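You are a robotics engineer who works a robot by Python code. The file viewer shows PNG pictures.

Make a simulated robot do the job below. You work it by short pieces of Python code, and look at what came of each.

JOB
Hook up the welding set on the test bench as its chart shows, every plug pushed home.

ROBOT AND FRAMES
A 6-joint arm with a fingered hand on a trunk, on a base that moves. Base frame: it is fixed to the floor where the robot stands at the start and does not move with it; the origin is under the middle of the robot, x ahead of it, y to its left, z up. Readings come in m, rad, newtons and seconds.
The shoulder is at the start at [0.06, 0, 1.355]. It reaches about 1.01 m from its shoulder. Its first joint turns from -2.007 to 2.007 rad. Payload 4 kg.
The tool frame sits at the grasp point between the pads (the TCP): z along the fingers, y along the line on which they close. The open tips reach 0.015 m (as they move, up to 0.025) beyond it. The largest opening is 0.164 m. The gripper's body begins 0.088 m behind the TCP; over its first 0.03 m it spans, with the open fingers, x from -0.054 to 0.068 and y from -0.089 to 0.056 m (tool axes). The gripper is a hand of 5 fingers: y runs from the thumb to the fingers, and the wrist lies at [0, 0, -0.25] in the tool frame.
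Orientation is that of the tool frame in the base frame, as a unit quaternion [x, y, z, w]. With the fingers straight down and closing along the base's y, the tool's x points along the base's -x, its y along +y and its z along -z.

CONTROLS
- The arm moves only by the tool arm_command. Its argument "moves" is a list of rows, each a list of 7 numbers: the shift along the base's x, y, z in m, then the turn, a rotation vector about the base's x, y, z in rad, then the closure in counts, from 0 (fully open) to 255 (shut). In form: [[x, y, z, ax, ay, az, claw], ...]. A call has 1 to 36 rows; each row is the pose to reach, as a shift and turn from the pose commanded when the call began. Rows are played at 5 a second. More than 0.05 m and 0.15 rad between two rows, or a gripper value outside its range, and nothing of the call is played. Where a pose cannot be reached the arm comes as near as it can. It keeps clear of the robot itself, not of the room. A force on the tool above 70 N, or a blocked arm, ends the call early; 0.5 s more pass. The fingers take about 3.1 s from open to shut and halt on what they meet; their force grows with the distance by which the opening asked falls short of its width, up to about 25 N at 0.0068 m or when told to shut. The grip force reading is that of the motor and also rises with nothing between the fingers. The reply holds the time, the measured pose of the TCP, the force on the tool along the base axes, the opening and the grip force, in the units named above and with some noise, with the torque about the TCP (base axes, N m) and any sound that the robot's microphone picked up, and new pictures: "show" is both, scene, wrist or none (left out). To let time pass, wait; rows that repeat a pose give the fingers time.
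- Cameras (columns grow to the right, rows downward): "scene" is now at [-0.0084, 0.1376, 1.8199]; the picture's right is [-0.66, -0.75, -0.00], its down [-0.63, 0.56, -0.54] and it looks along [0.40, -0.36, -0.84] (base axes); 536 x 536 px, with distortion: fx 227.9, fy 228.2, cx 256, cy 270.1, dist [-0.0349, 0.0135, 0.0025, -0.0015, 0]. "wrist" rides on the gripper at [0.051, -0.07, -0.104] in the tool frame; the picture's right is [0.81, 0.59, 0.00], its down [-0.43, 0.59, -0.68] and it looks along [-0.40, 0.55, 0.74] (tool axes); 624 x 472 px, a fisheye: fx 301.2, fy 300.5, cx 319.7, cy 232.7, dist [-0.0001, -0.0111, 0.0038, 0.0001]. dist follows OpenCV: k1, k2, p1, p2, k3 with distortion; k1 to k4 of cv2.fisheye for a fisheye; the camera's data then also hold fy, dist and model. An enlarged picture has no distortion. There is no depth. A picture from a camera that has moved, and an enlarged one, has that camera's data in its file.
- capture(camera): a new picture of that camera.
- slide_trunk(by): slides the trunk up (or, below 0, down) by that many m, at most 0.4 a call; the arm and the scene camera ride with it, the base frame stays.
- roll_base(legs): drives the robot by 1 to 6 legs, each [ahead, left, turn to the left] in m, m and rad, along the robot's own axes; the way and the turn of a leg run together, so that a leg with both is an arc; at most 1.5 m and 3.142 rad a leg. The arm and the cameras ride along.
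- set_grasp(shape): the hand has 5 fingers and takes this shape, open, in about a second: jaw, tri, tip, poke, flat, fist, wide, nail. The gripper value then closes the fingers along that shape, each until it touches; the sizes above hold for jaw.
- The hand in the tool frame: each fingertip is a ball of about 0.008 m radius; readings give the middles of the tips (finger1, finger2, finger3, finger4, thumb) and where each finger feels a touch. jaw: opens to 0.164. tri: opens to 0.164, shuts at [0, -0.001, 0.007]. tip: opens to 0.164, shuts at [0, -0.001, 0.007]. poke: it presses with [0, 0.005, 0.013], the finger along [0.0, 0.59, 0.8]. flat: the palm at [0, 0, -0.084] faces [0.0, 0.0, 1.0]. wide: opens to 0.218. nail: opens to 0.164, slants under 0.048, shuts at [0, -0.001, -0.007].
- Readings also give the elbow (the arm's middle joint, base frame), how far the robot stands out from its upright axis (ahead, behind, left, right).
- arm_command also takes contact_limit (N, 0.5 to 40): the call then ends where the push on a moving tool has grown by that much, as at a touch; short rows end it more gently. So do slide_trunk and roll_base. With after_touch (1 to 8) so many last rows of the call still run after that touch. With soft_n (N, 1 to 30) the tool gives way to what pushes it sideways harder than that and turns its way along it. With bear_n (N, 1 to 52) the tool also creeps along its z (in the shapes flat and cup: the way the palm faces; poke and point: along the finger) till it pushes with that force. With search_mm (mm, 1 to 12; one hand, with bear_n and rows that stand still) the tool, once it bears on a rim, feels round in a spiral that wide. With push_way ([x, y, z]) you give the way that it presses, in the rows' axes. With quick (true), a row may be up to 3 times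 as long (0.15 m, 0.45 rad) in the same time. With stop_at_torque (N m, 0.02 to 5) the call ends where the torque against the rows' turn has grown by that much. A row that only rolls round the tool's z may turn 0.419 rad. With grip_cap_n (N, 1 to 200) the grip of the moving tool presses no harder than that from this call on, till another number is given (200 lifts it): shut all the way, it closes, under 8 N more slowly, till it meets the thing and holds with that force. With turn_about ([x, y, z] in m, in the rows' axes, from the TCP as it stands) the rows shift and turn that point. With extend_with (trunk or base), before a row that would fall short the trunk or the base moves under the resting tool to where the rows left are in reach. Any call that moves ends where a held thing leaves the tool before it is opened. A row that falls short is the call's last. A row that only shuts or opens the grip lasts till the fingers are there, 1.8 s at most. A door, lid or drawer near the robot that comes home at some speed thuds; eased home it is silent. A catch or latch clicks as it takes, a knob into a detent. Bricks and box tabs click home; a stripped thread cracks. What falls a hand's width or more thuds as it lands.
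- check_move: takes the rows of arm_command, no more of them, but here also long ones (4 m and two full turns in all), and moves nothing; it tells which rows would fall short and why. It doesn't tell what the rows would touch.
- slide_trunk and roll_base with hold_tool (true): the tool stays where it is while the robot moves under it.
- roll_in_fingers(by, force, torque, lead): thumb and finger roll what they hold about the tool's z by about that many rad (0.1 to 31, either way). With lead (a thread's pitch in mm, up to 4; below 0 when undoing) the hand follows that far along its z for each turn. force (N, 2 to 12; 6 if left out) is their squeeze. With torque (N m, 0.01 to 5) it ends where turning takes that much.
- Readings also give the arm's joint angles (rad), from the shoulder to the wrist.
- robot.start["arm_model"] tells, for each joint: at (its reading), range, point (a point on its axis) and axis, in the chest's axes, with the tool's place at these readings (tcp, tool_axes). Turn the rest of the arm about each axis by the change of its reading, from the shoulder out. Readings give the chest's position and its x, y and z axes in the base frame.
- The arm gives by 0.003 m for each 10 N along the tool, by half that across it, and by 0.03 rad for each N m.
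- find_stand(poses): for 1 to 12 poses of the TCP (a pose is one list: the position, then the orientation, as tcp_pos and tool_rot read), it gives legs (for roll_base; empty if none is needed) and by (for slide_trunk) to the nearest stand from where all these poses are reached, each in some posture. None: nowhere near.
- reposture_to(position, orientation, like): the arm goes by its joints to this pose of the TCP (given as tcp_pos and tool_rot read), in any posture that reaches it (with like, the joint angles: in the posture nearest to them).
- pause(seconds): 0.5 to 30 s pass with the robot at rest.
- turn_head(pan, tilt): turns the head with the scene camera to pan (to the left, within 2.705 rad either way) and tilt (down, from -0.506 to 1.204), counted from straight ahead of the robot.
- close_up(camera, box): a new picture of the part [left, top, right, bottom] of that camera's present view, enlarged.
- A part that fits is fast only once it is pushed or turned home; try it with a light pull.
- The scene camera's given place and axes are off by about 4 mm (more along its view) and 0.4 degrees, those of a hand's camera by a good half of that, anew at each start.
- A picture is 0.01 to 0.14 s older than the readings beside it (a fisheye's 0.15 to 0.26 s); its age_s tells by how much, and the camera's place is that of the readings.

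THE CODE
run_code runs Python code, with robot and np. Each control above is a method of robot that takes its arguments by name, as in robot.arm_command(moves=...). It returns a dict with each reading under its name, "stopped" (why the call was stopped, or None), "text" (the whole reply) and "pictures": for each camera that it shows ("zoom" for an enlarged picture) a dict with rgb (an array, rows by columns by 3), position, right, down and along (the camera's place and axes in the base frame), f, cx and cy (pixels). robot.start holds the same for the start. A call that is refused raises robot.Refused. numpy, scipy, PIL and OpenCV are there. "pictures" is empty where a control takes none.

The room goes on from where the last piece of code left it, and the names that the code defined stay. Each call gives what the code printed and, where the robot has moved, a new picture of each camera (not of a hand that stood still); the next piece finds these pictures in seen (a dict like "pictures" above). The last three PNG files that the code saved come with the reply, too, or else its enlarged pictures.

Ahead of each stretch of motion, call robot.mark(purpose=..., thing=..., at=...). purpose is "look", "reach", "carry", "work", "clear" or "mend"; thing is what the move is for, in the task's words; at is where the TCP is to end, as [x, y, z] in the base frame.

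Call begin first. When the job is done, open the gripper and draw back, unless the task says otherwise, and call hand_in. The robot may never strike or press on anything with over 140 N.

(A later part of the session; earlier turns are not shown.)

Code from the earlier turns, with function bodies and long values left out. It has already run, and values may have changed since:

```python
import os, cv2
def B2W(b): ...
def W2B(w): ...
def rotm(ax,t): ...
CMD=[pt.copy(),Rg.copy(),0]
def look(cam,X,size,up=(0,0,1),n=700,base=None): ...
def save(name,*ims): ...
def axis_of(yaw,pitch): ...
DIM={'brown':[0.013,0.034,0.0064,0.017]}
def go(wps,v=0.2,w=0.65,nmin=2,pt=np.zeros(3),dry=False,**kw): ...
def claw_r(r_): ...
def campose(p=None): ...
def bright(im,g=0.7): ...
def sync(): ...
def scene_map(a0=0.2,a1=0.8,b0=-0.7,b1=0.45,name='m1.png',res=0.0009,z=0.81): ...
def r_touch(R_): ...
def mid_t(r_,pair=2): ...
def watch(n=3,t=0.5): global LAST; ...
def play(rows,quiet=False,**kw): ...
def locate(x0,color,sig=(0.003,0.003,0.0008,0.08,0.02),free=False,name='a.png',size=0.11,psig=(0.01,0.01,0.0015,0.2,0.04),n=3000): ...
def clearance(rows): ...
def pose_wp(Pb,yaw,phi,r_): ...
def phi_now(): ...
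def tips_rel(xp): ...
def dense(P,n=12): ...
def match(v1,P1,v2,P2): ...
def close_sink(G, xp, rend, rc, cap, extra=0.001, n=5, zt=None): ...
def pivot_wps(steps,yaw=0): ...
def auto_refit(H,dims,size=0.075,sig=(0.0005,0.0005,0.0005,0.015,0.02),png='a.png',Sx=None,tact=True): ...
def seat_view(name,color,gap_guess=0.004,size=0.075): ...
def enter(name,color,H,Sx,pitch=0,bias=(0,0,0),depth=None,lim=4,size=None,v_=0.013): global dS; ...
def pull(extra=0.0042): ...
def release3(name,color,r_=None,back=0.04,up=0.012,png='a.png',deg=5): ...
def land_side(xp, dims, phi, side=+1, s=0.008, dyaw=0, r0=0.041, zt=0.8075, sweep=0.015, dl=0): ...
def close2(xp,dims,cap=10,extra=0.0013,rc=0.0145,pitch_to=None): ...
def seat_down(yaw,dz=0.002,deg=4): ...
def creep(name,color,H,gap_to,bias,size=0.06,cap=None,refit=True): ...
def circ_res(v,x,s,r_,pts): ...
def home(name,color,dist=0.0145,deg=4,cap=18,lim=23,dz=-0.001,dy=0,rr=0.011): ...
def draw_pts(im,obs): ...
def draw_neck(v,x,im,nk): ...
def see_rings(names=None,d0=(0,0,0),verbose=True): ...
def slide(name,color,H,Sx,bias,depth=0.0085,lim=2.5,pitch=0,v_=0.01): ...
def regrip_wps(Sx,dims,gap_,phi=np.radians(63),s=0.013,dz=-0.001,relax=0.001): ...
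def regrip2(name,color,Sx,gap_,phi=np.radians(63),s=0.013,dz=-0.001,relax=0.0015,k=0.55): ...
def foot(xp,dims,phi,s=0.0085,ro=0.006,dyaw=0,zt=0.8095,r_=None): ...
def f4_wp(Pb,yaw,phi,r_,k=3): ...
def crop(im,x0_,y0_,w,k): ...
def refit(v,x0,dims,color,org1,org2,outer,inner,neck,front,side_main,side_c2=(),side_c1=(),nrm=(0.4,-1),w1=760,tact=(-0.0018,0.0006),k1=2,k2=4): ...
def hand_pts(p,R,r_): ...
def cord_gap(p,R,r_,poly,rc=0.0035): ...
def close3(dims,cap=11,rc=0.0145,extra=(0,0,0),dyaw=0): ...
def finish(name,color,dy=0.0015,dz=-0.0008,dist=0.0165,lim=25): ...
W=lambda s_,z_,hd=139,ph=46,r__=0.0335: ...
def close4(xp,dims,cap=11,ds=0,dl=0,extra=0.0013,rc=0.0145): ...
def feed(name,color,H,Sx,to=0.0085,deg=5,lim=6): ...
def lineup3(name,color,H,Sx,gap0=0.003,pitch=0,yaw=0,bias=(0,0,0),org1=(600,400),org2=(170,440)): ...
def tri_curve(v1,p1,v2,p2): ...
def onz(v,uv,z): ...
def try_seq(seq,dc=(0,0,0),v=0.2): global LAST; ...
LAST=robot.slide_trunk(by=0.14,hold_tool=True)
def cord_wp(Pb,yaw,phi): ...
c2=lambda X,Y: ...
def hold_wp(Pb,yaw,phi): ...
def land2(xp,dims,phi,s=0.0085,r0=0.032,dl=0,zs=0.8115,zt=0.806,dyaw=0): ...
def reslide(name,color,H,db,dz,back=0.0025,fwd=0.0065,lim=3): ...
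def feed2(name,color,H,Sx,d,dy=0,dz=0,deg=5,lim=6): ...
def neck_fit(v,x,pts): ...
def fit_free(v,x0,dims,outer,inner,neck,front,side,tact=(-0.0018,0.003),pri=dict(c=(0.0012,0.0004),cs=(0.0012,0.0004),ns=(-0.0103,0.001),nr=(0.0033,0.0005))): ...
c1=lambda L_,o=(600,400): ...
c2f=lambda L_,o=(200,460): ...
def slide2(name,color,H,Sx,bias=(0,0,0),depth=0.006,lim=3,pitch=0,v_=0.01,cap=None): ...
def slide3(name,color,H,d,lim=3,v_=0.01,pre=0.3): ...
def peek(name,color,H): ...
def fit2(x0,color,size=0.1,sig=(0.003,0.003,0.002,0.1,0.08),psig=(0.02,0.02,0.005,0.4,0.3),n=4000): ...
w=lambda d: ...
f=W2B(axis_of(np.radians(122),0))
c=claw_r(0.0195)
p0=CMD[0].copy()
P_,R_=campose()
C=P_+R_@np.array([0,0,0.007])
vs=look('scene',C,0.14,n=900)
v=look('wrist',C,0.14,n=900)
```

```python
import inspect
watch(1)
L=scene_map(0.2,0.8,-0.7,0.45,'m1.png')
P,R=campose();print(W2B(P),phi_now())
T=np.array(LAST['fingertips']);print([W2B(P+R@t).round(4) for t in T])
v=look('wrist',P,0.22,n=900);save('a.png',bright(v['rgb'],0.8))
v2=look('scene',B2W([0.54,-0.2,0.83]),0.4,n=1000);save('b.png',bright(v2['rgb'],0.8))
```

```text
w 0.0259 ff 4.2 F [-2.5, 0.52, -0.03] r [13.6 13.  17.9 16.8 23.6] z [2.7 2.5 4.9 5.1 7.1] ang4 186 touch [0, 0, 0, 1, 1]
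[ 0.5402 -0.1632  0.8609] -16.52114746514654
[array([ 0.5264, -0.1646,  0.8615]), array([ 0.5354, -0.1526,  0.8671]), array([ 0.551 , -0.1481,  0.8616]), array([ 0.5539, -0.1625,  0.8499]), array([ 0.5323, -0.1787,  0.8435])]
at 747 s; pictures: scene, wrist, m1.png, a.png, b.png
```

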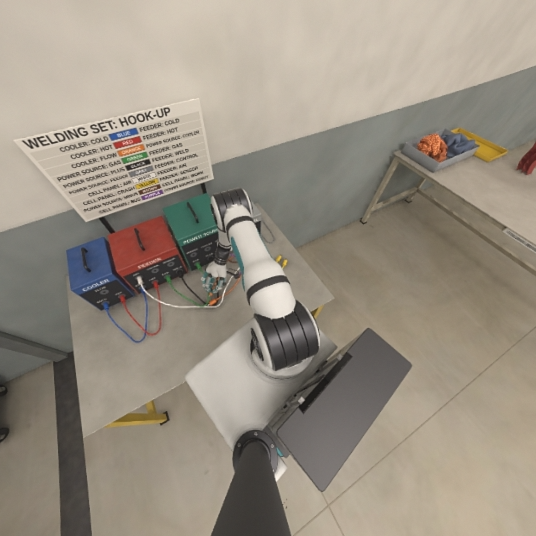

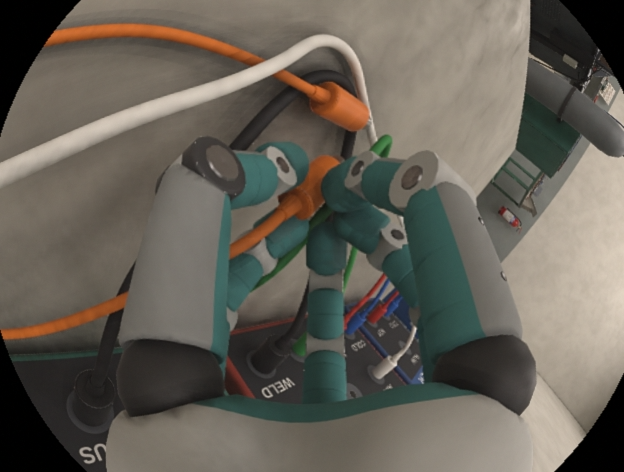

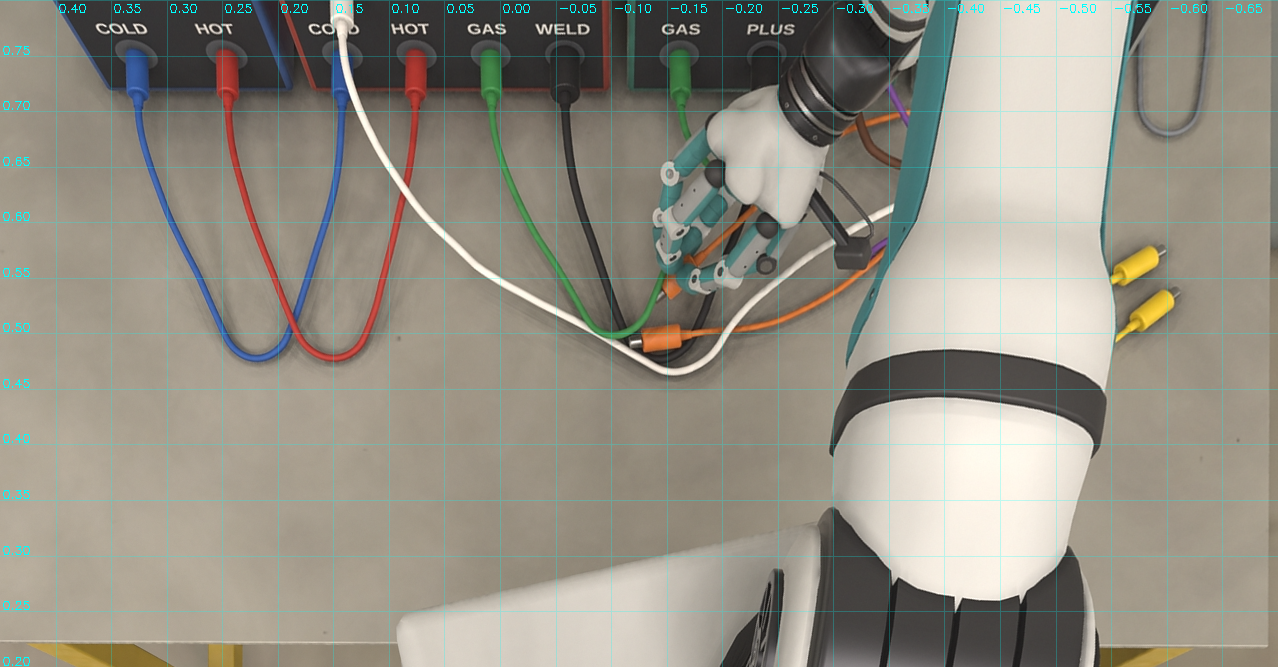

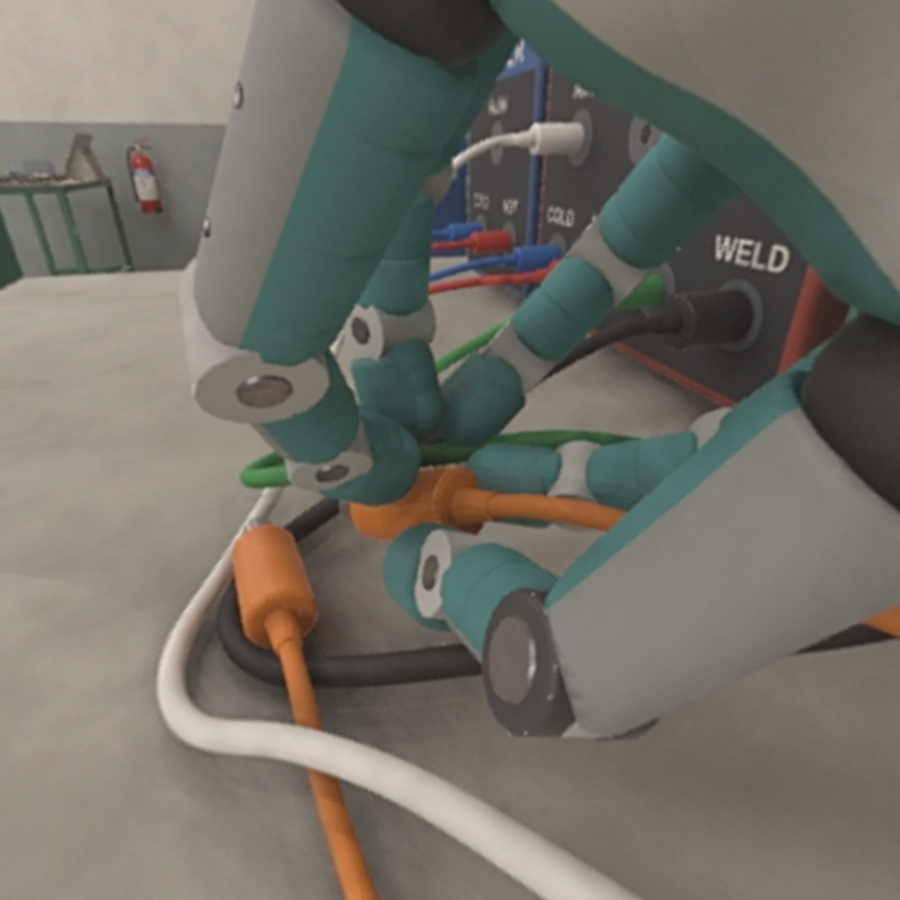

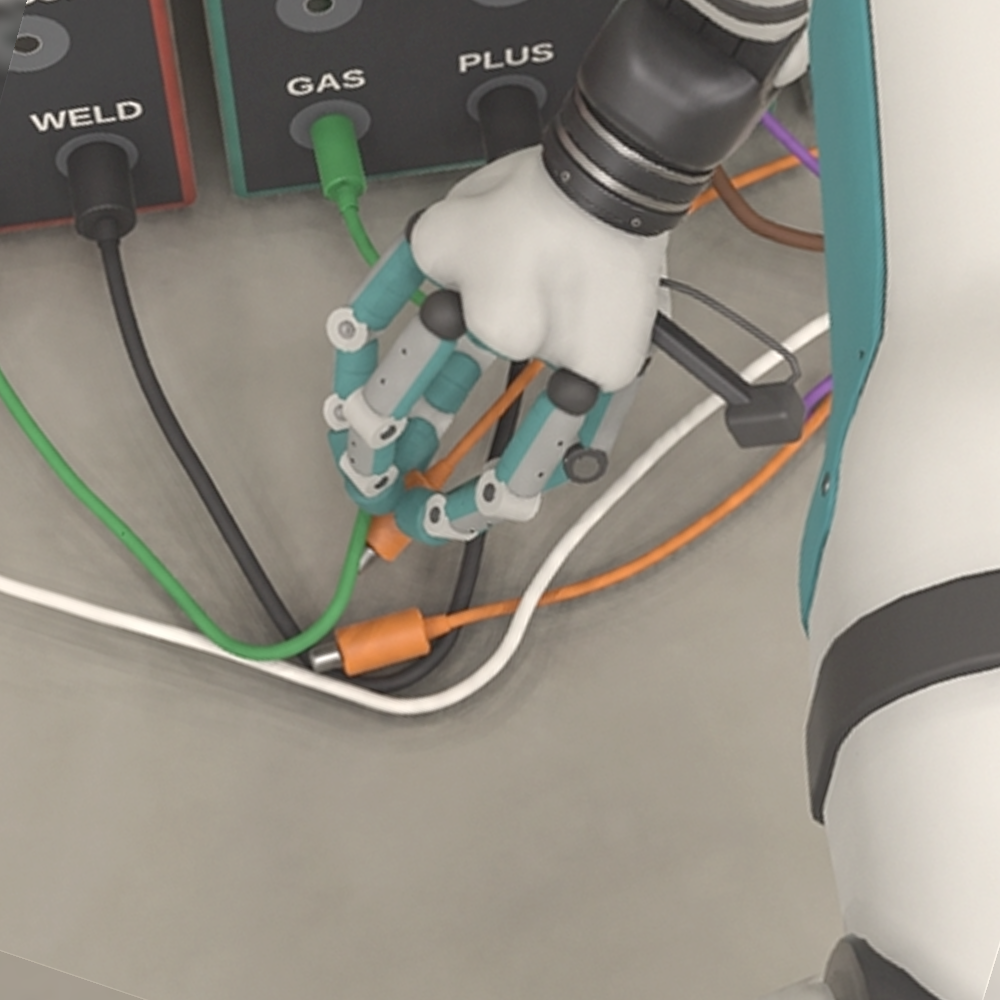

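```python
sync()
P,R=campose();T=np.array(LAST['fingertips']);pt=0.5*(T[3]+T[4]);print(W2B(P+R@pt))
print(np.degrees(np.arctan2(*W2B(R[:,2])[1::-1])),np.degrees(np.arccos(-R[2,2])))
w1=hold_wp([0.547,-0.180,0.826],110,39);w2=hold_wp([0.549,-0.183,0.8125],108,39)
rows=go([w1,w2],v=0.04,dry=True);print(clearance(rows))
```

```text
[ 0.5431 -0.1706  0.8467]
116.91823772230242 38.9127982190023
rows 6 maxerr 9.98589138046662e-06 margins [1.5431 1.2532 1.1962 0.4075 0.4625 1.9727] min|q6| 0.9040886841030904 end [ 0.4117  1.4521  1.3276 -2.3647 -0.9041  1.0293]
[[0.0336 0.0391]
 [0.0276 0.0426]
 [0.0195 0.0474]
 [0.0113 0.0509]
 [0.0046 0.0523]
 [0.0018 0.053 ]]
at 747 s; pictures: none, as the robot has not moved
```

```python
robot.mark(purpose='mend',thing='orange plug (green cord caught in the fingers)',at=B2W([0.549,-0.178,0.826]).tolist())
r=go([w1,hold_wp([0.549,-0.183,0.814],108,39)],v=0.04,contact_limit=5,quiet=True);print(r['stopped'],r['wrist_force'])
sync();watch(1)
P,R=campose();T=np.array(LAST['fingertips']);print([W2B(P+R@t).round(4) for t in T])
v=look('wrist',P,0.14,n=900);save('a.png',bright(v['rgb'],0.8))
```

```text
STOPPED stopped in row 6: the force on the tool changed by as much as was asked; the commanded pose now lies on the row's line, as far along as the tool got
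stopped in row 6: the force on the tool changed by as much as was asked; the commanded pose now lies on the row's line, as far along as the tool got [-0.5, -0.9, 3.1]
w 0.026 ff 4.5 F [0.44, -0.6, 2.01] r [13.6 13.  18.7 18.  22. ] z [2.7 2.5 6.4 6.1 6.1] ang4 179 touch [0, 0, 0, 1, 1]
[array([ 0.5326, -0.1756,  0.8326]), array([ 0.5433, -0.1652,  0.8383]), array([ 0.5599, -0.162 ,  0.8316]), array([ 0.5618, -0.1758,  0.8208]), array([ 0.5371, -0.1898,  0.8161])]
at 750 s; pictures: scene, wrist, a.png
```

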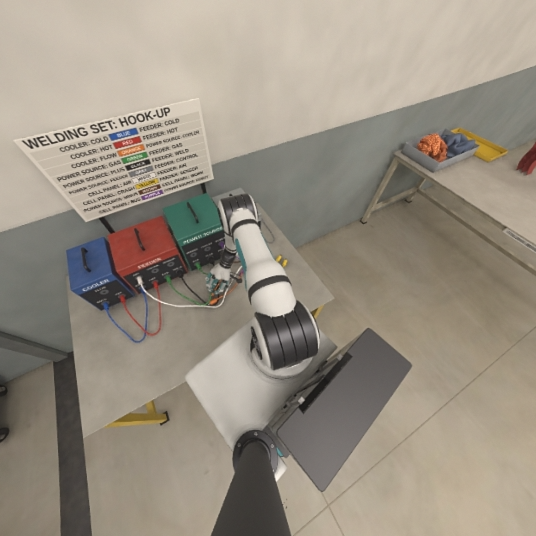

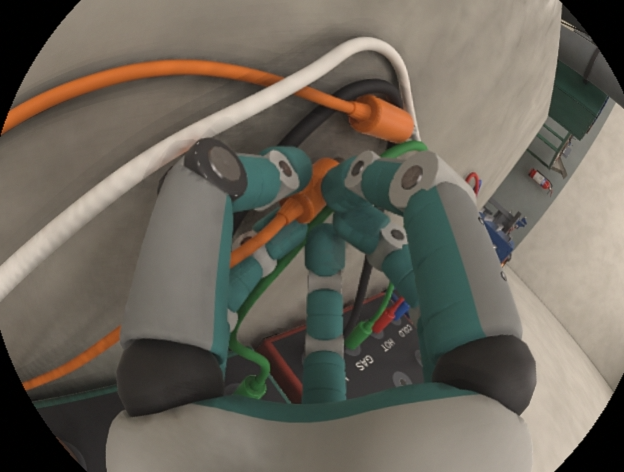

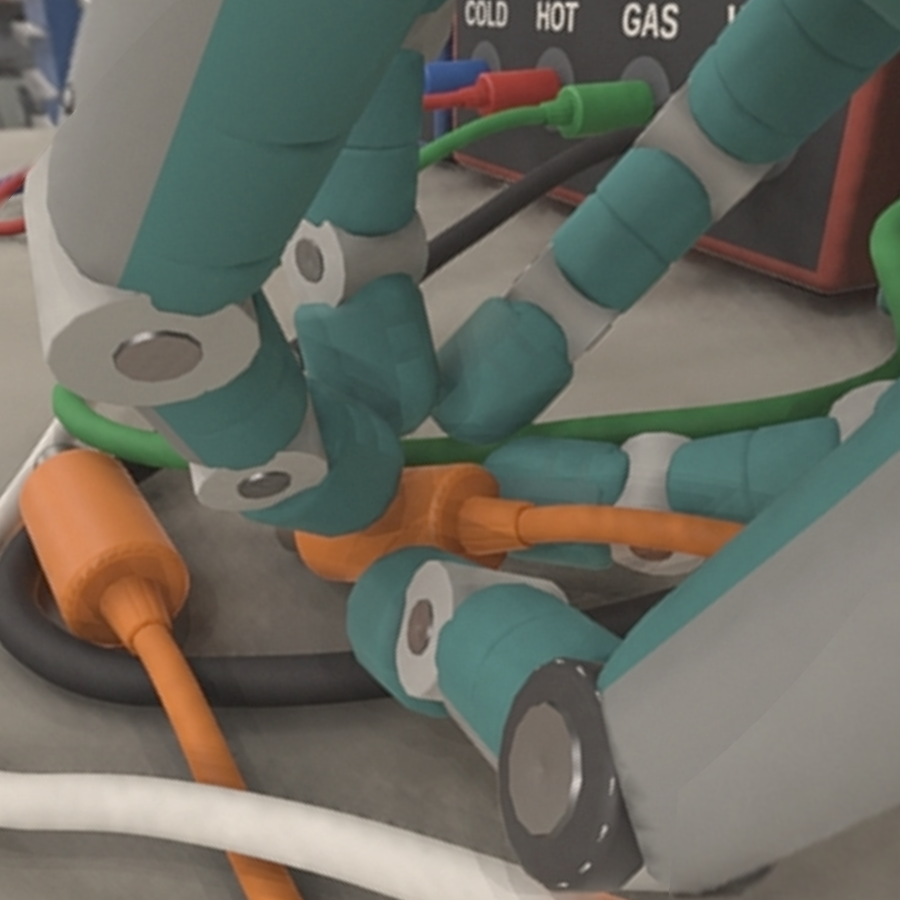

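```python
def open_keep(r1,r0=0.020,dB=(0,0,0),dyaw=0,**kw):
    sync();R=CMD[1];rs=np.linspace(r0,r1,max(3,int(np.ceil((r1-r0)/0.004))+1));rows=[]
    for i,r_ in enumerate(rs):
        k=i/(len(rs)-1);a=np.radians(dyaw)*k;R2=rotm([0,0,1],a)@R
        rows.append(np.r_[R@mid_t(r0)-R2@mid_t(r_)+k*B2W(dB),0,0,a,claw_r(r_)])
    return play(rows+[rows[-1]],quiet=True,**kw)
r=open_keep(0.038,0.020,dB=(0,0,0.002),grip_cap_n=200)
watch(1)
P,R=campose();T=np.array(LAST['fingertips']);print([W2B(P+R@t).round(4) for t in T])
v=look('wrist',B2W([0.54,-0.165,0.81]),0.15,n=900);save('a.png',bright(v['rgb'],0.8))
v2=look('scene',B2W([0.55,-0.17,0.82]),0.3,n=1000);save('b.png',bright(v2['rgb'],0.8))
```

```text
w 0.0529 ff 0.0 F [0.32, 0.38, 0.81] r [23.3 22.9 22.8 29.4 28.5] z [2.4 1.1 1.9 2.4 2.8] ang4 197 touch []
[array([ 0.52  , -0.1653,  0.8456]), array([ 0.5381, -0.1476,  0.8563]), array([ 0.5619, -0.1523,  0.8456]), array([ 0.5656, -0.1755,  0.8262]), array([ 0.5328, -0.186 ,  0.8259])]
at 753 s; pictures: scene, wrist, a.png, b.png
```

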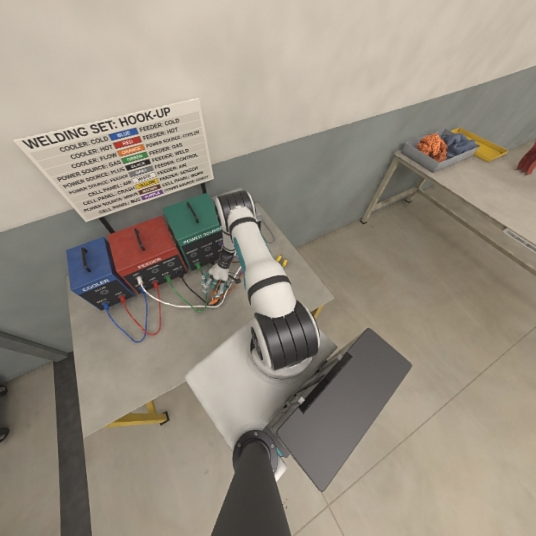

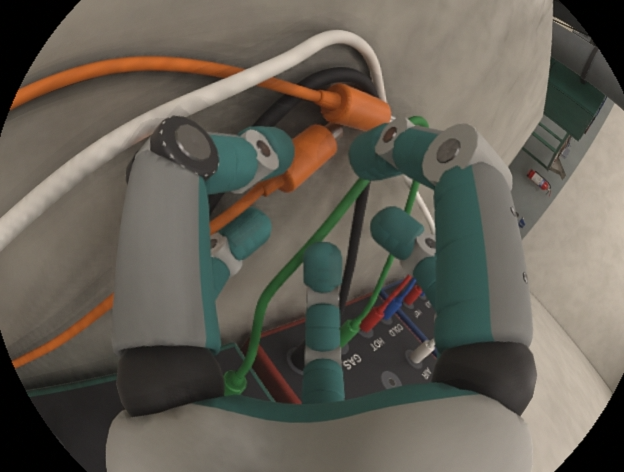

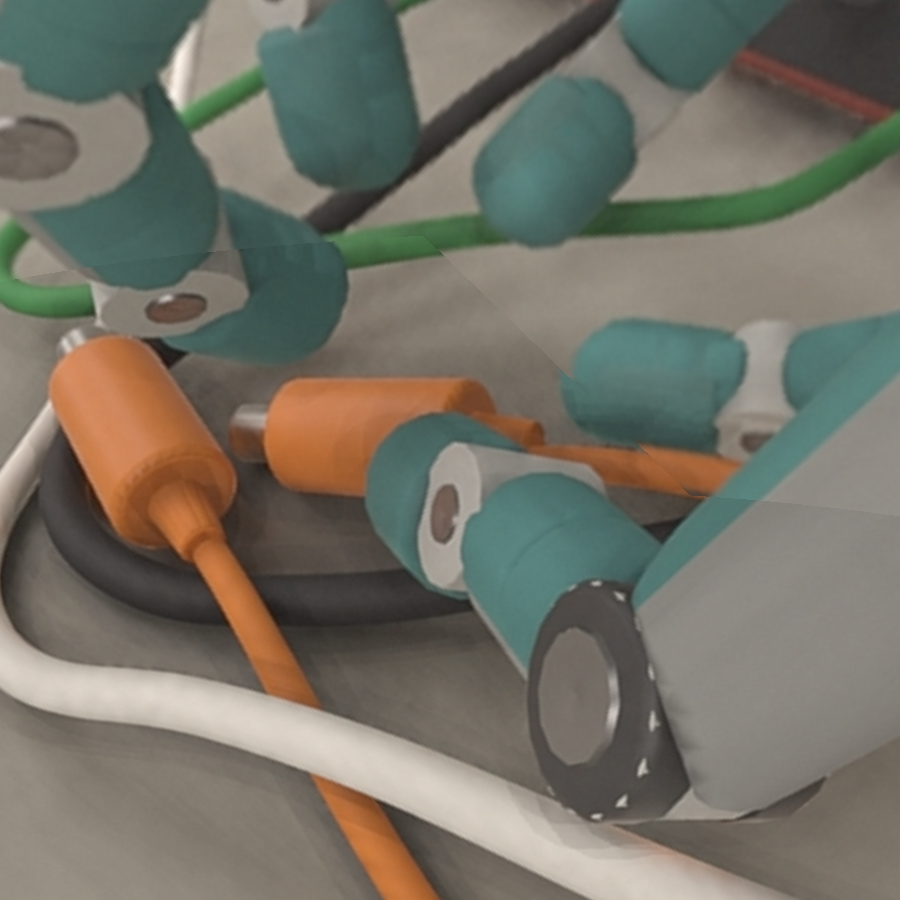

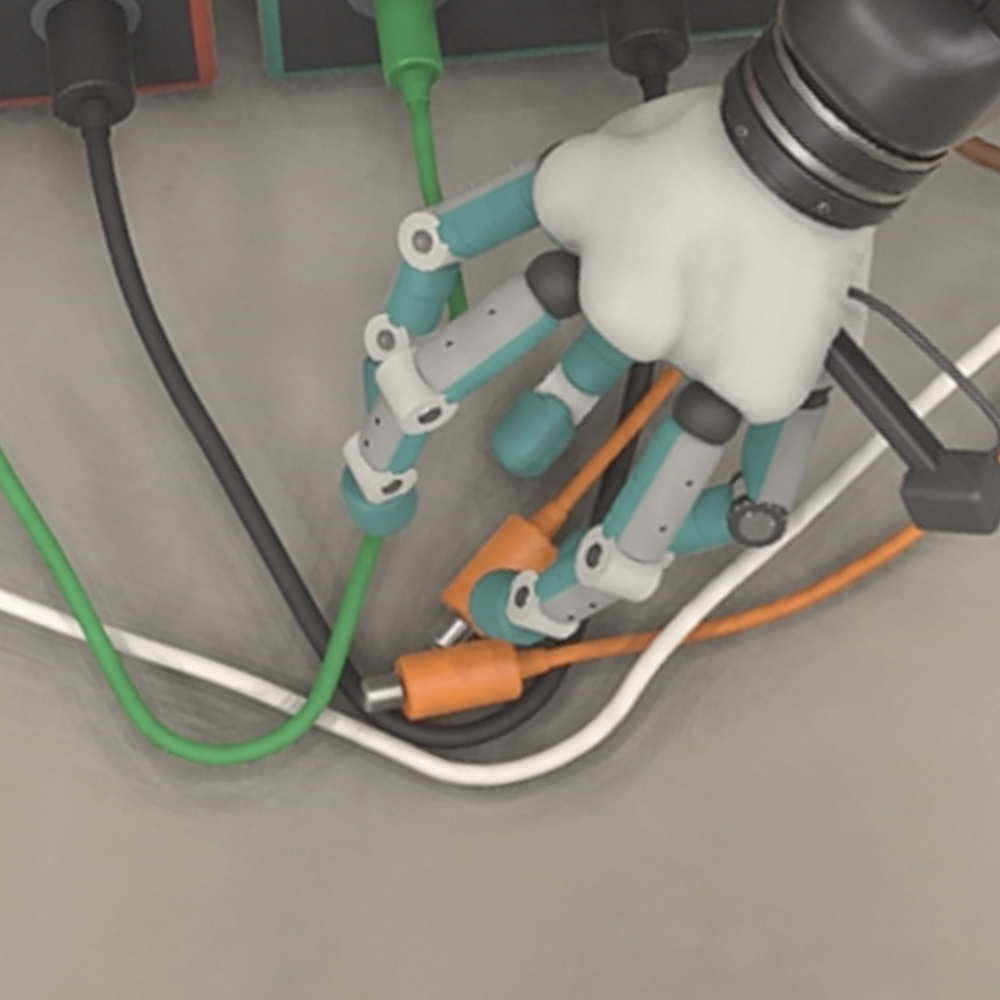

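```python
watch(1)
D=DIM['orange']
vw=look('wrist',B2W([0.54,-0.165,0.81]),0.18,n=1000);save('a.png',bright(vw['rgb'],0.8))
vs=look('scene',B2W([0.55,-0.17,0.82]),0.3,n=1000)
for uv in [(535,535),(470,605),(445,635),(520,675),(400,690)]:print(uv,onz(vs,uv,0.8093))
```

```text
w 0.0589 ff 0.1 F [0.98, 0.17, 1.03] r [36.4 37.6 37.  40.  37.2] z [6.6 6.5 5.9 7.2 6.8] ang4 200 touch []
(535, 535) [ 0.5427 -0.1798  0.8093]
(470, 605) [ 0.5213 -0.1575  0.8093]
(445, 635) [ 0.5122 -0.149   0.8093]
(520, 675) [ 0.4963 -0.1695  0.8093]
(400, 690) [ 0.4956 -0.1338  0.8093]
at 754 s; pictures: scene, wrist, a.png
```

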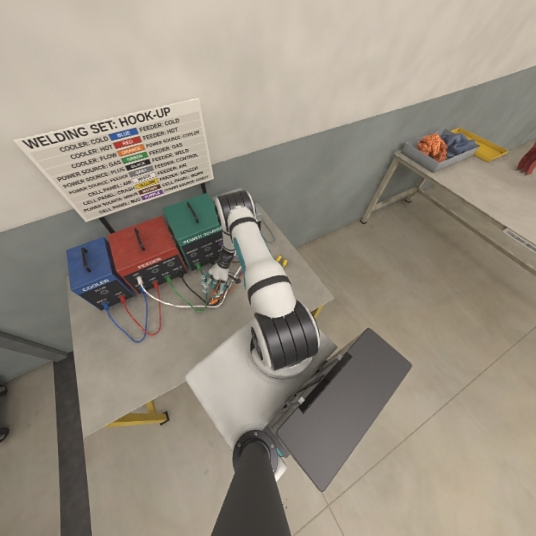

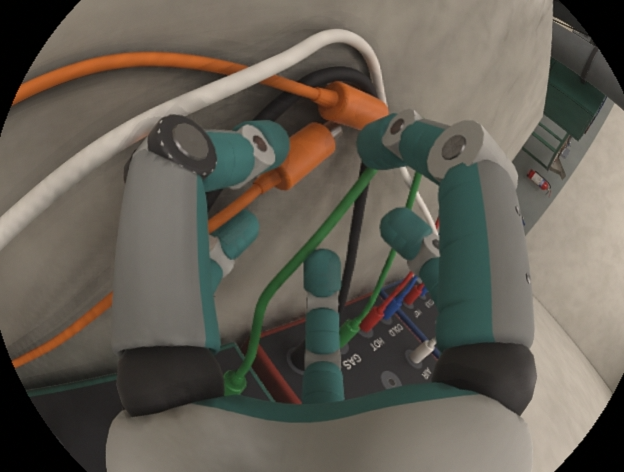

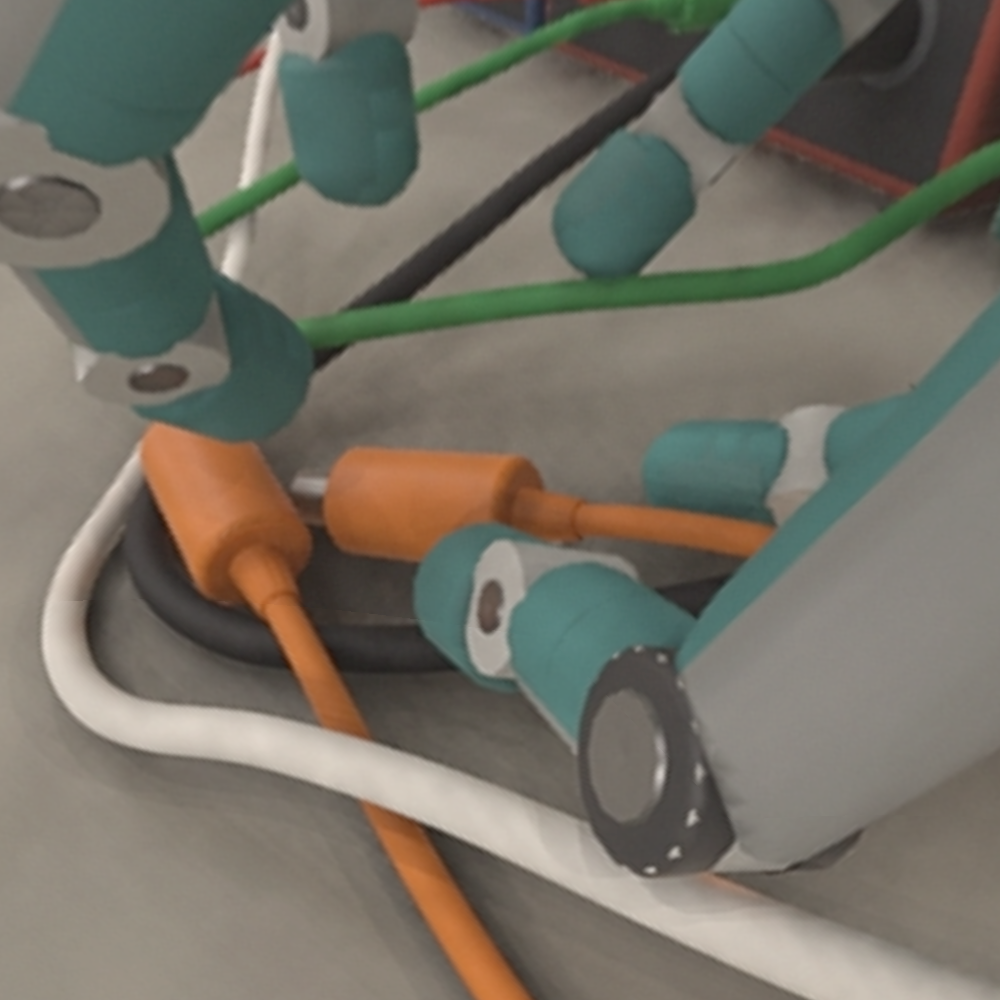

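```python
xp,ims=fit2(np.r_[0.5435,-0.180,0.8093,np.radians(133),0],'orange',sig=(0.003,0.003,0.0008,0.08,0.04))
save('a.png',bright(ims[0],0.8),cv2.resize(ims[1],(700,700)))
vs=look('scene',B2W([0.55,-0.17,0.82]),0.3,n=1000);save('b.png',bright(vs['rgb'],0.8))
G=tri_curve(vw,[(310,333),(400,314),(500,301),(600,292),(700,286),(800,275),(900,215),(990,160)],vs,[(320,700),(345,630),(370,550),(400,470),(435,390),(458,310),(440,220),(420,120)]);print(G.round(4))
P,R=campose();T=np.array(LAST['fingertips']);print([W2B(P+R@t).round(4) for t in T])
```

```text
n 21 med err mm 0.08
n 54 med err mm 0.07
orange [ 0.5417 -0.1793  0.81  ] [137.5677   4.6124]
[[ 0.5185 -0.1235  0.8279  0.0001]
 [ 0.5346 -0.1306  0.8319  0.0001]
 [ 0.5517 -0.139   0.8349  0.    ]
 [ 0.5679 -0.1479  0.8374  0.    ]
 [ 0.584  -0.1561  0.839   0.0003]
 [ 0.6006 -0.163   0.8409  0.0002]
 [ 0.6217 -0.1626  0.8485  0.    ]
 [ 0.6437 -0.1604  0.8548  0.0001]]
[array([ 0.5063, -0.1638,  0.8447]), array([ 0.5322, -0.1336,  0.8615]), array([ 0.5731, -0.1425,  0.8451]), array([ 0.5714, -0.1779,  0.8165]), array([ 0.5289, -0.1901,  0.8184])]
at 754 s; pictures: a.png, b.png
```

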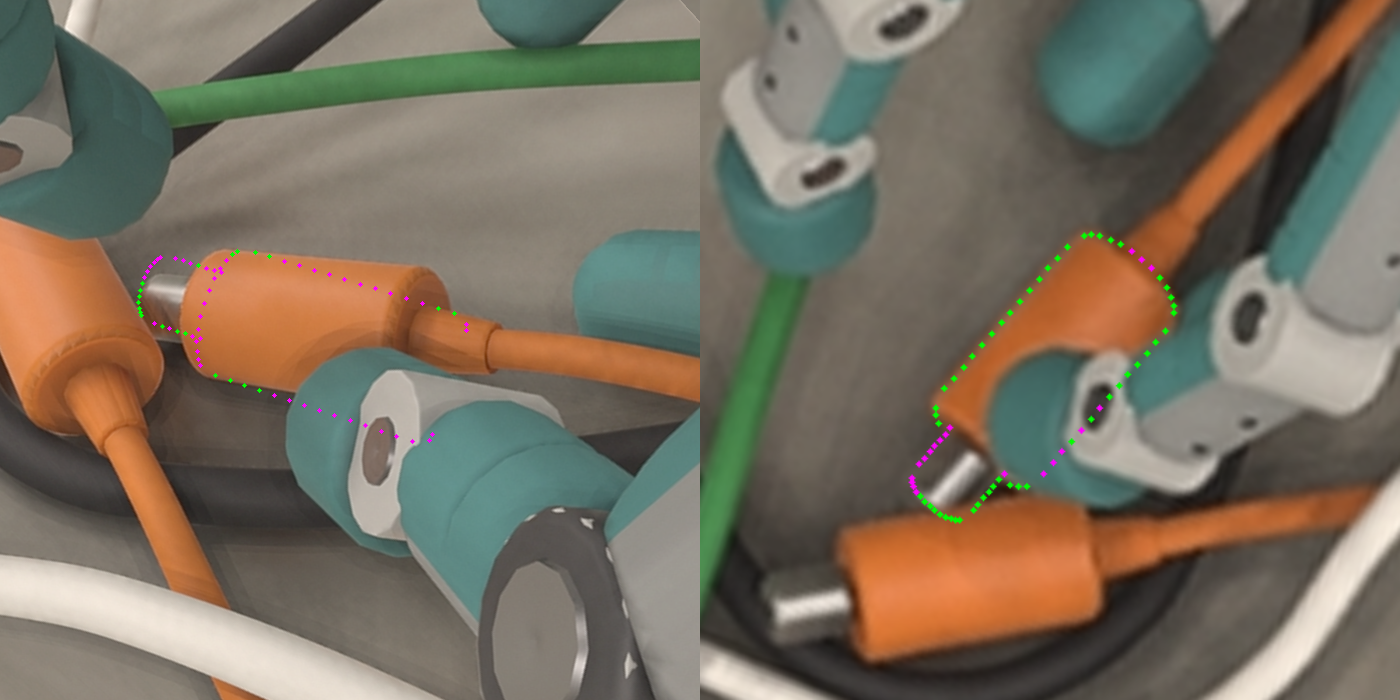

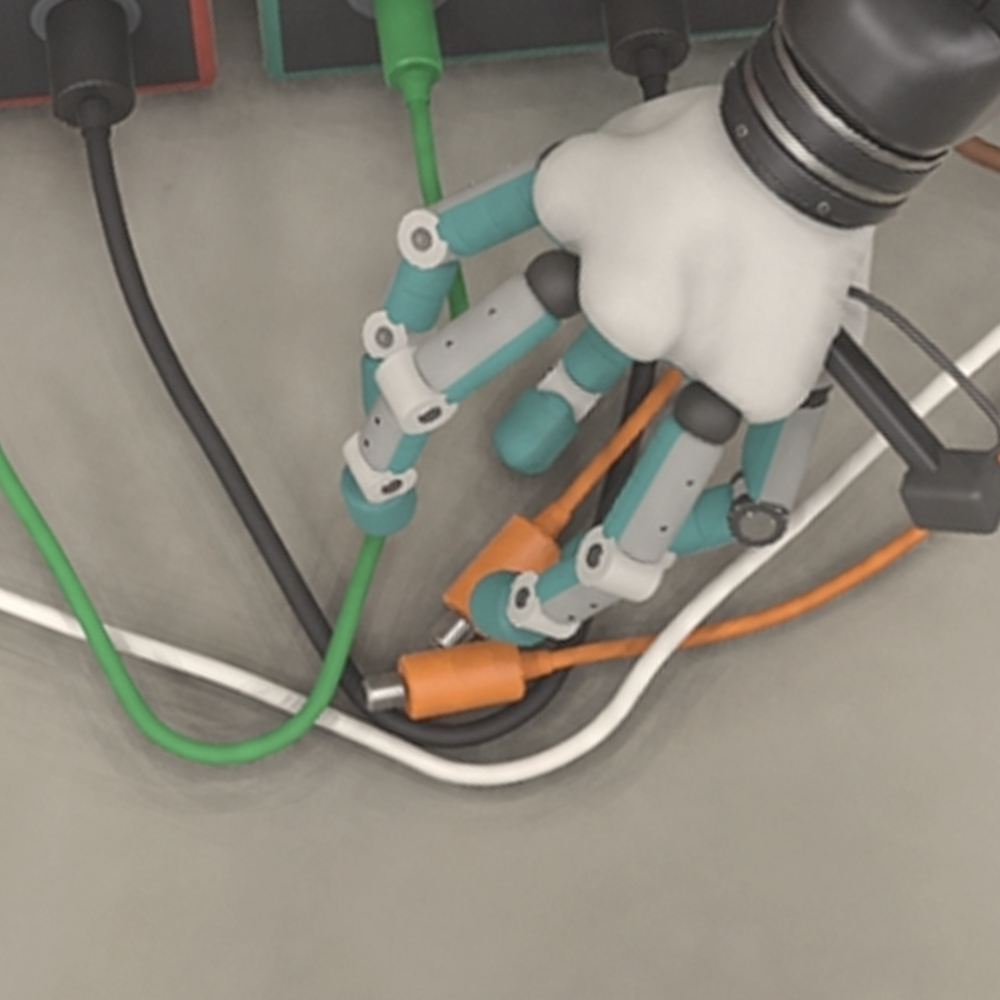

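```python
xp,v=locate(np.r_[0.5435,-0.177,0.8095,np.radians(132),0],'orange',sig=(0.003,0.003,0.0008,0.08,0.03))
Bk=np.array([onz(vs,uv,0.804) for uv in [(370,710),(410,733),(460,738),(510,724),(550,692),(575,650),(595,570),(607,490),(622,420)]]);print(Bk.round(4))
Bw=np.array([onz(vw,uv,0.804) for uv in [(140,540),(170,600),(240,635),(330,650),(420,650),(700,590)]]);print(Bw.round(4))
```

```text
n 40 med err mm 0.09
orange [ 0.54   -0.177   0.8141] [136.7301  -4.9432] [0.0093 0.034  0.005  0.0115]
[[ 0.4928 -0.1244  0.804 ]
 [ 0.4839 -0.1353  0.804 ]
 [ 0.4805 -0.1498  0.804 ]
 [ 0.4833 -0.165   0.804 ]
 [ 0.4923 -0.178   0.804 ]
 [ 0.5053 -0.1872  0.804 ]
 [ 0.5315 -0.1966  0.804 ]
 [ 0.5585 -0.2039  0.804 ]
 [ 0.5825 -0.2118  0.804 ]]
[[ 0.479  -0.142   0.804 ]
 [ 0.4819 -0.1597  0.804 ]
 [ 0.4911 -0.1723  0.804 ]
 [ 0.5034 -0.1813  0.804 ]
 [ 0.5163 -0.1871  0.804 ]
 [ 0.564  -0.1941  0.804 ]]
at 754 s; pictures: a.png
```

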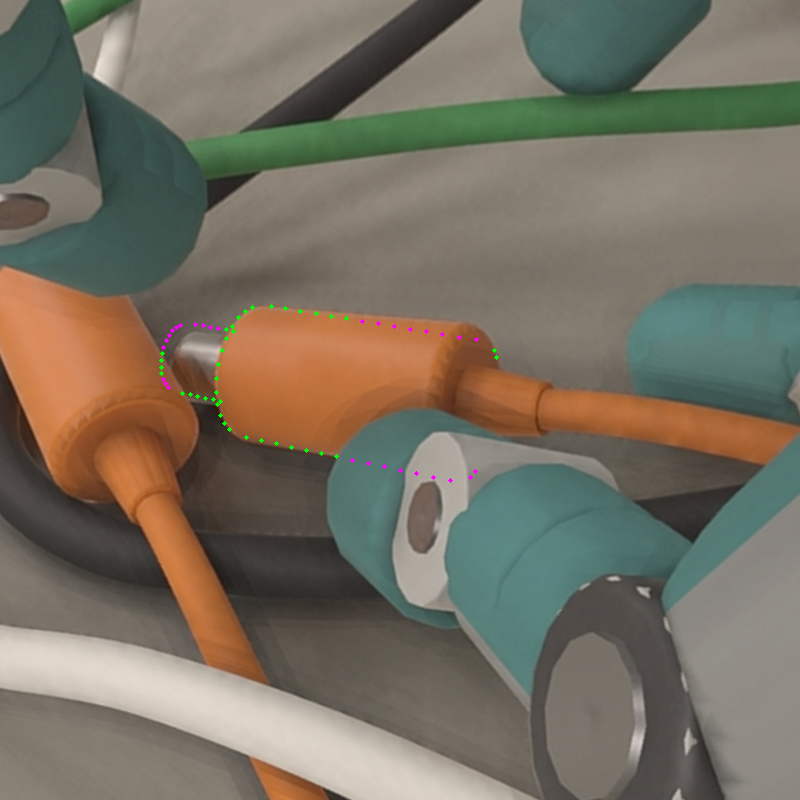

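```python
sync()
f=W2B(axis_of(xp[3],0));l=np.array([-f[1],f[0],0]);rt=r_touch(D[0])
for yaw,phi in [(137,39),(142,39),(142,34),(147,34),(147,30),(152,30)]:
    M=xp[:3]+0.007*f+0.001*l;M[2]=0.812
    w=pose_wp(M,yaw,phi,0.032)
    rows=go([w],dry=True);c=clearance(rows)
    T3=W2B(w[0]+w[1]@np.array([0.032*np.cos(np.radians(126)),0.032*np.sin(np.radians(126)),0.007]))
    print(yaw,phi,'clear',c[-1].round(3),'F3 s,right,z',(1000*np.array([(T3-xp[:3])@f,-(T3-xp[:3])@l,T3[2]])).round(1),cord_gap(w[0],w[1],0.032,G[:,:3],0.0025))
print([(1000*np.array([(g[:3]-xp[:3])@f,-(g[:3]-xp[:3])@l,g[2]])).round(1) for g in G])
print(LAST['elbow'] if 'elbow' in LAST else None)
```

```text
rows 6 maxerr 2.120497355742717e-06 margins [1.5662 1.2213 1.1663 0.1815 0.3444 1.9862] min|q6| 0.9061518322340345 end [ 0.3015  1.4839  1.2012 -2.6808 -1.0694  0.9412]
137 39 clear [0.    0.011] F3 s,right,z [ 34.9  29.3 834.5] (np.float64(-9.8), 'f3.2')
rows 6 maxerr 4.050174569747411e-06 margins [1.567  1.2082 1.1315 0.1293 0.3117 1.9861] min|q6| 0.9091759667604414 end [ 0.284   1.4971  1.1665 -2.7331 -1.102   0.9193]
142 39 clear [0.    0.003] F3 s,right,z [ 37.5  26.8 834.5] (np.float64(-8.4), 'f3.2')
rows 6 maxerr 3.744211126830781e-06 margins [1.5688 1.2684 1.185  0.1237 0.4413 1.9882] min|q6| 0.9002071888692027 end [ 0.2646  1.4368  1.2732 -2.7386 -0.9724  0.922 ]
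142 34 clear [0.    0.018] F3 s,right,z [ 39.3  26.6 832. ] (np.float64(-10.1), 'f3.2')
rows 7 maxerr 2.823000398176268e-06 margins [1.5678 1.2588 1.1851 0.0736 0.4149 1.9878] min|q6| 0.9009053948439134 end [ 0.2487  1.4464  1.247  -2.7887 -0.9988  0.8956]
147 34 clear [0.    0.012] F3 s,right,z [ 41.6  23.7 832. ] (np.float64(-8.4), 'f3.2')
rows 7 maxerr 2.652139918401618e-06 margins [1.5689 1.298  1.1807 0.0695 0.5043 1.9894] min|q6| 0.8940041739351083 end [ 0.2336  1.4024  1.3287 -2.7928 -0.894   0.9004]
147 30 clear [0.    0.026] F3 s,right,z [ 42.9  23.4 829.9] (np.float64(-9.8), 'f3.2')
rows 8 maxerr 2.182687985365266e-06 margins [1.568  1.2915 1.1815 0.0216 0.4859 1.9891] min|q6| 0.8964329889736162 end [ 0.2191  1.4094  1.309  -2.8408 -0.9153  0.8702]
152 30 clear [0.    0.021] F3 s,right,z [ 44.9  20.2 829.9] (np.float64(-10.0), 'f4.0')
[array([ 52.4,  24.2, 827.9]), array([ 35.7,  30. , 831.9]), array([ 17.5,  35.7, 834.9]), array([ -0.4,  40.2, 837.4]), array([-17.7,  45.3, 839. ]), array([-34.5,  51.7, 840.9]), array([-49.6,  66.4, 848.5]), array([-64.2,  83.1, 854.8])]
[0.348, -0.3666, 1.4056]
at 754 s; pictures: none, as the robot has not moved
```

```python
def slz(s,lat,z):
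    M=xp[:3]+s*f+lat*l;M[2]=z;return M
robot.mark(purpose='reach',thing='orange plug',at=B2W(slz(0.02,0,0.83)).tolist())
wps=[pose_wp(slz(-0.010,0.002,0.829),118,38,0.036),pose_wp(slz(0.002,0.009,0.829),138,35,0.033),pose_wp(slz(0.006,0.005,0.820),140,35,0.032)]
rows=go(wps,v=0.04,w=0.4,dry=True);print(clearance(rows).min(0))
r=go(wps,v=0.04,w=0.4,quiet=True,contact_limit=6);print(r['stopped'])
r=go([pose_wp(slz(0.008,0.002,0.811),140,35,0.032)],v=0.015,contact_limit=3,quiet=True);print(r['stopped'])
if r['stopped']:sync()
watch(1);tips_rel(xp)
vw=look('wrist',B2W([0.53,-0.165,0.815]),0.14,n=900);save('a.png',bright(vw['rgb'],0.8))
vs=look('scene',B2W([0.54,-0.16,0.82]),0.22,n=900);save('b.png',bright(vs['rgb'],0.8))
```

```text
rows 9 maxerr 7.595993905748925e-07 margins [1.5639 1.2864 1.1762 0.1422 0.43   1.9843] min|q6| 0.9002559925305784 end [ 0.2817  1.4189  1.2938 -2.7201 -0.9837  0.9254]
[0.0084 0.0201]
None
STOPPED stopped in row 5: the force on the tool changed by as much as was asked; the commanded pose now lies on the row's line, as far along as the tool got
stopped in row 5: the force on the tool changed by as much as was asked; the commanded pose now lies on the row's line, as far along as the tool got
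w 0.0494 ff 0.1 F [1.26, -0.71, 2.65] r [32.8 32.  32.2 32.7 32.1] z [6.7 7.1 6.6 6.1 6.2] ang4 199 touch []
tips (s,l,z) [[7.4, -16.9, 813.3], [6.1, 20.9, 813.8]] r [32.8 32.  32.2 32.7 32.1] F [0.3, -1.6, 2.7] touch z []
at 758 s; pictures: scene, wrist, a.png, b.png
```

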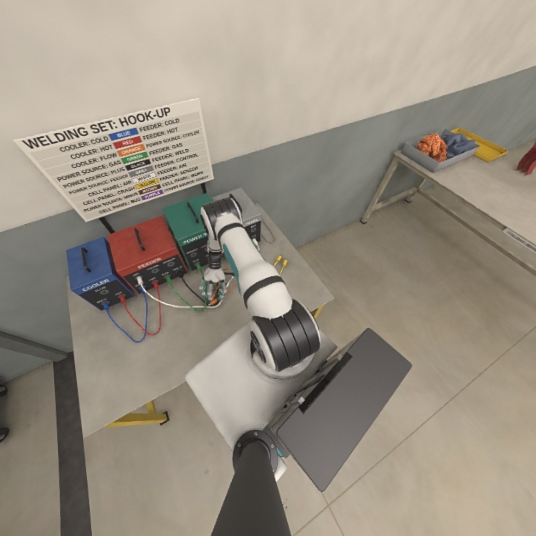

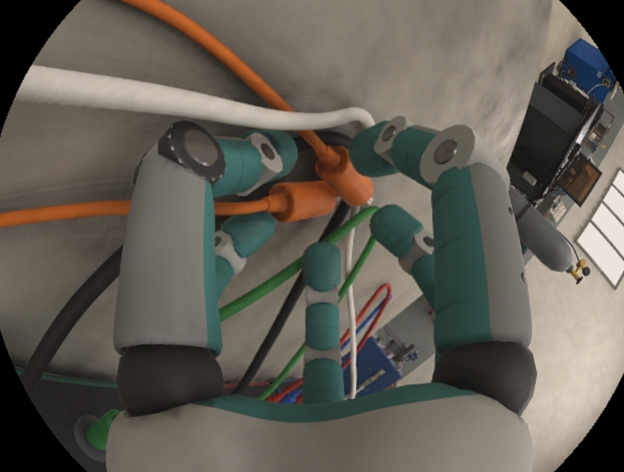

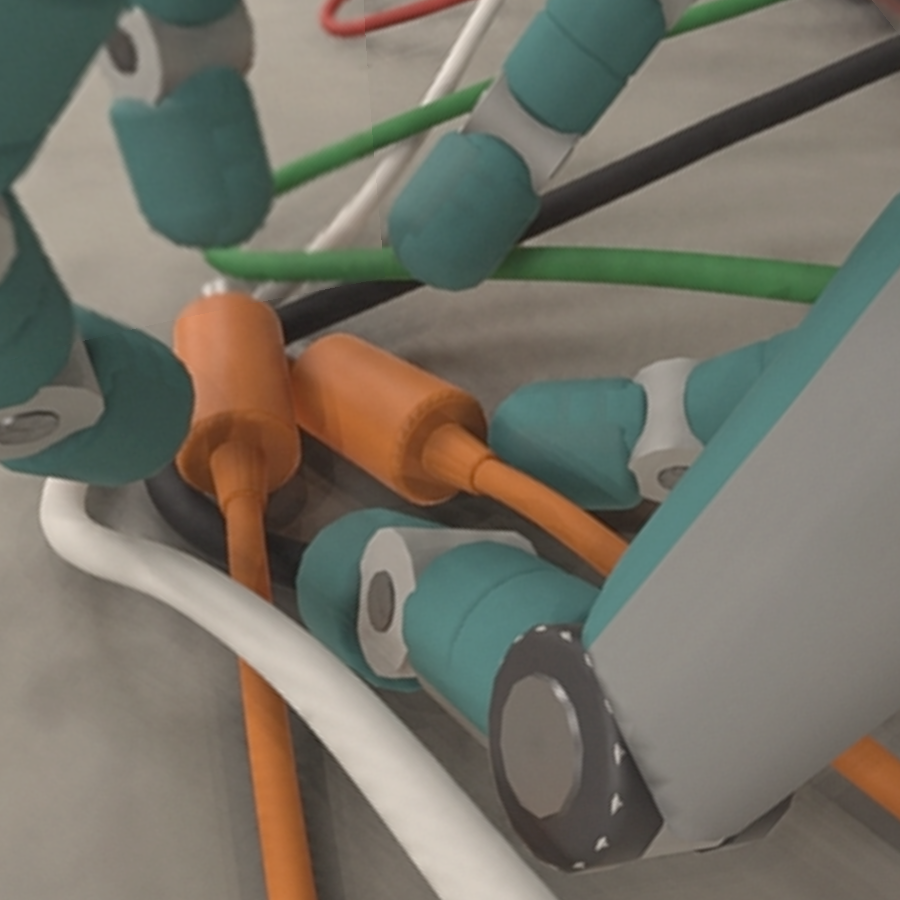

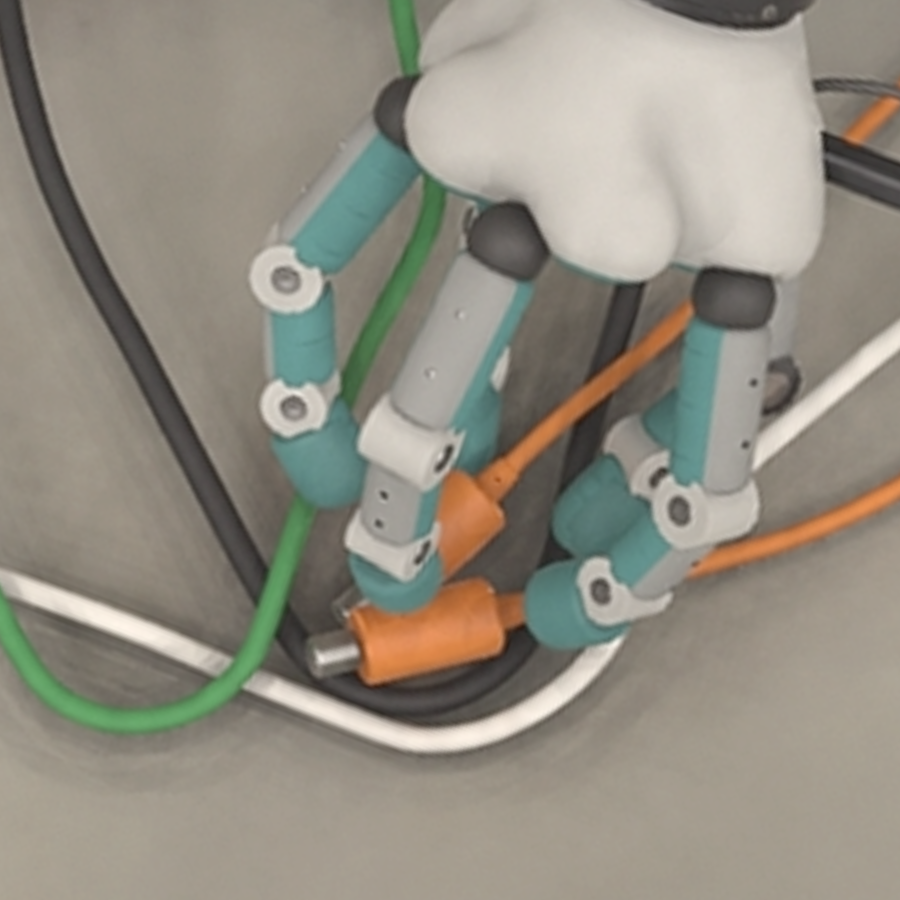

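```python
xq,v=locate(np.r_[0.531,-0.169,0.811,np.radians(130),np.radians(-4)],'orange',sig=(0.003,0.003,0.002,0.1,0.06),psig=(0.01,0.01,0.003,0.3,0.15),size=0.09)
tips_rel(xq)
xq2,ims=fit2(xq,'orange',sig=(0.001,0.001,0.001,0.04,0.04));save('b.png',bright(ims[0],0.8),cv2.resize(ims[1],(700,700)))
P,R=campose();T=np.array(LAST['fingertips']);print([W2B(P+R@t).round(4) for t in T])
print([onz(vs,uv,0.811).round(4) for uv in [(485,492),(345,605),(510,468),(580,410)]])
```

```text
n 56 med err mm 0.04
orange [ 0.5291 -0.168   0.8175] [126.7797  -9.5154] [0.0093 0.034  0.005  0.0115]
tips (s,l,z) [[-3.5, -18.8, 813.3], [-11.4, 18.3, 813.8]] r [32.8 32.  32.2 32.7 32.1] F [0.3, -1.6, 2.7] touch z []
n 55 med err mm 0.08
n 53 med err mm 0.07
orange [ 0.5283 -0.1665  0.8169] [126.312  -10.2278]
[array([ 0.4906, -0.1781,  0.8341]), array([ 0.4961, -0.1436,  0.8462]), array([ 0.5308, -0.1311,  0.8338]), array([ 0.5462, -0.1596,  0.8133]), array([ 0.5213, -0.188 ,  0.8138])]
[array([ 0.5323, -0.1678,  0.811 ]), array([ 0.5049, -0.1307,  0.811 ]), array([ 0.5384, -0.1747,  0.811 ]), array([ 0.5528, -0.1937,  0.811 ])]
at 758 s; pictures: a.png, b.png
```

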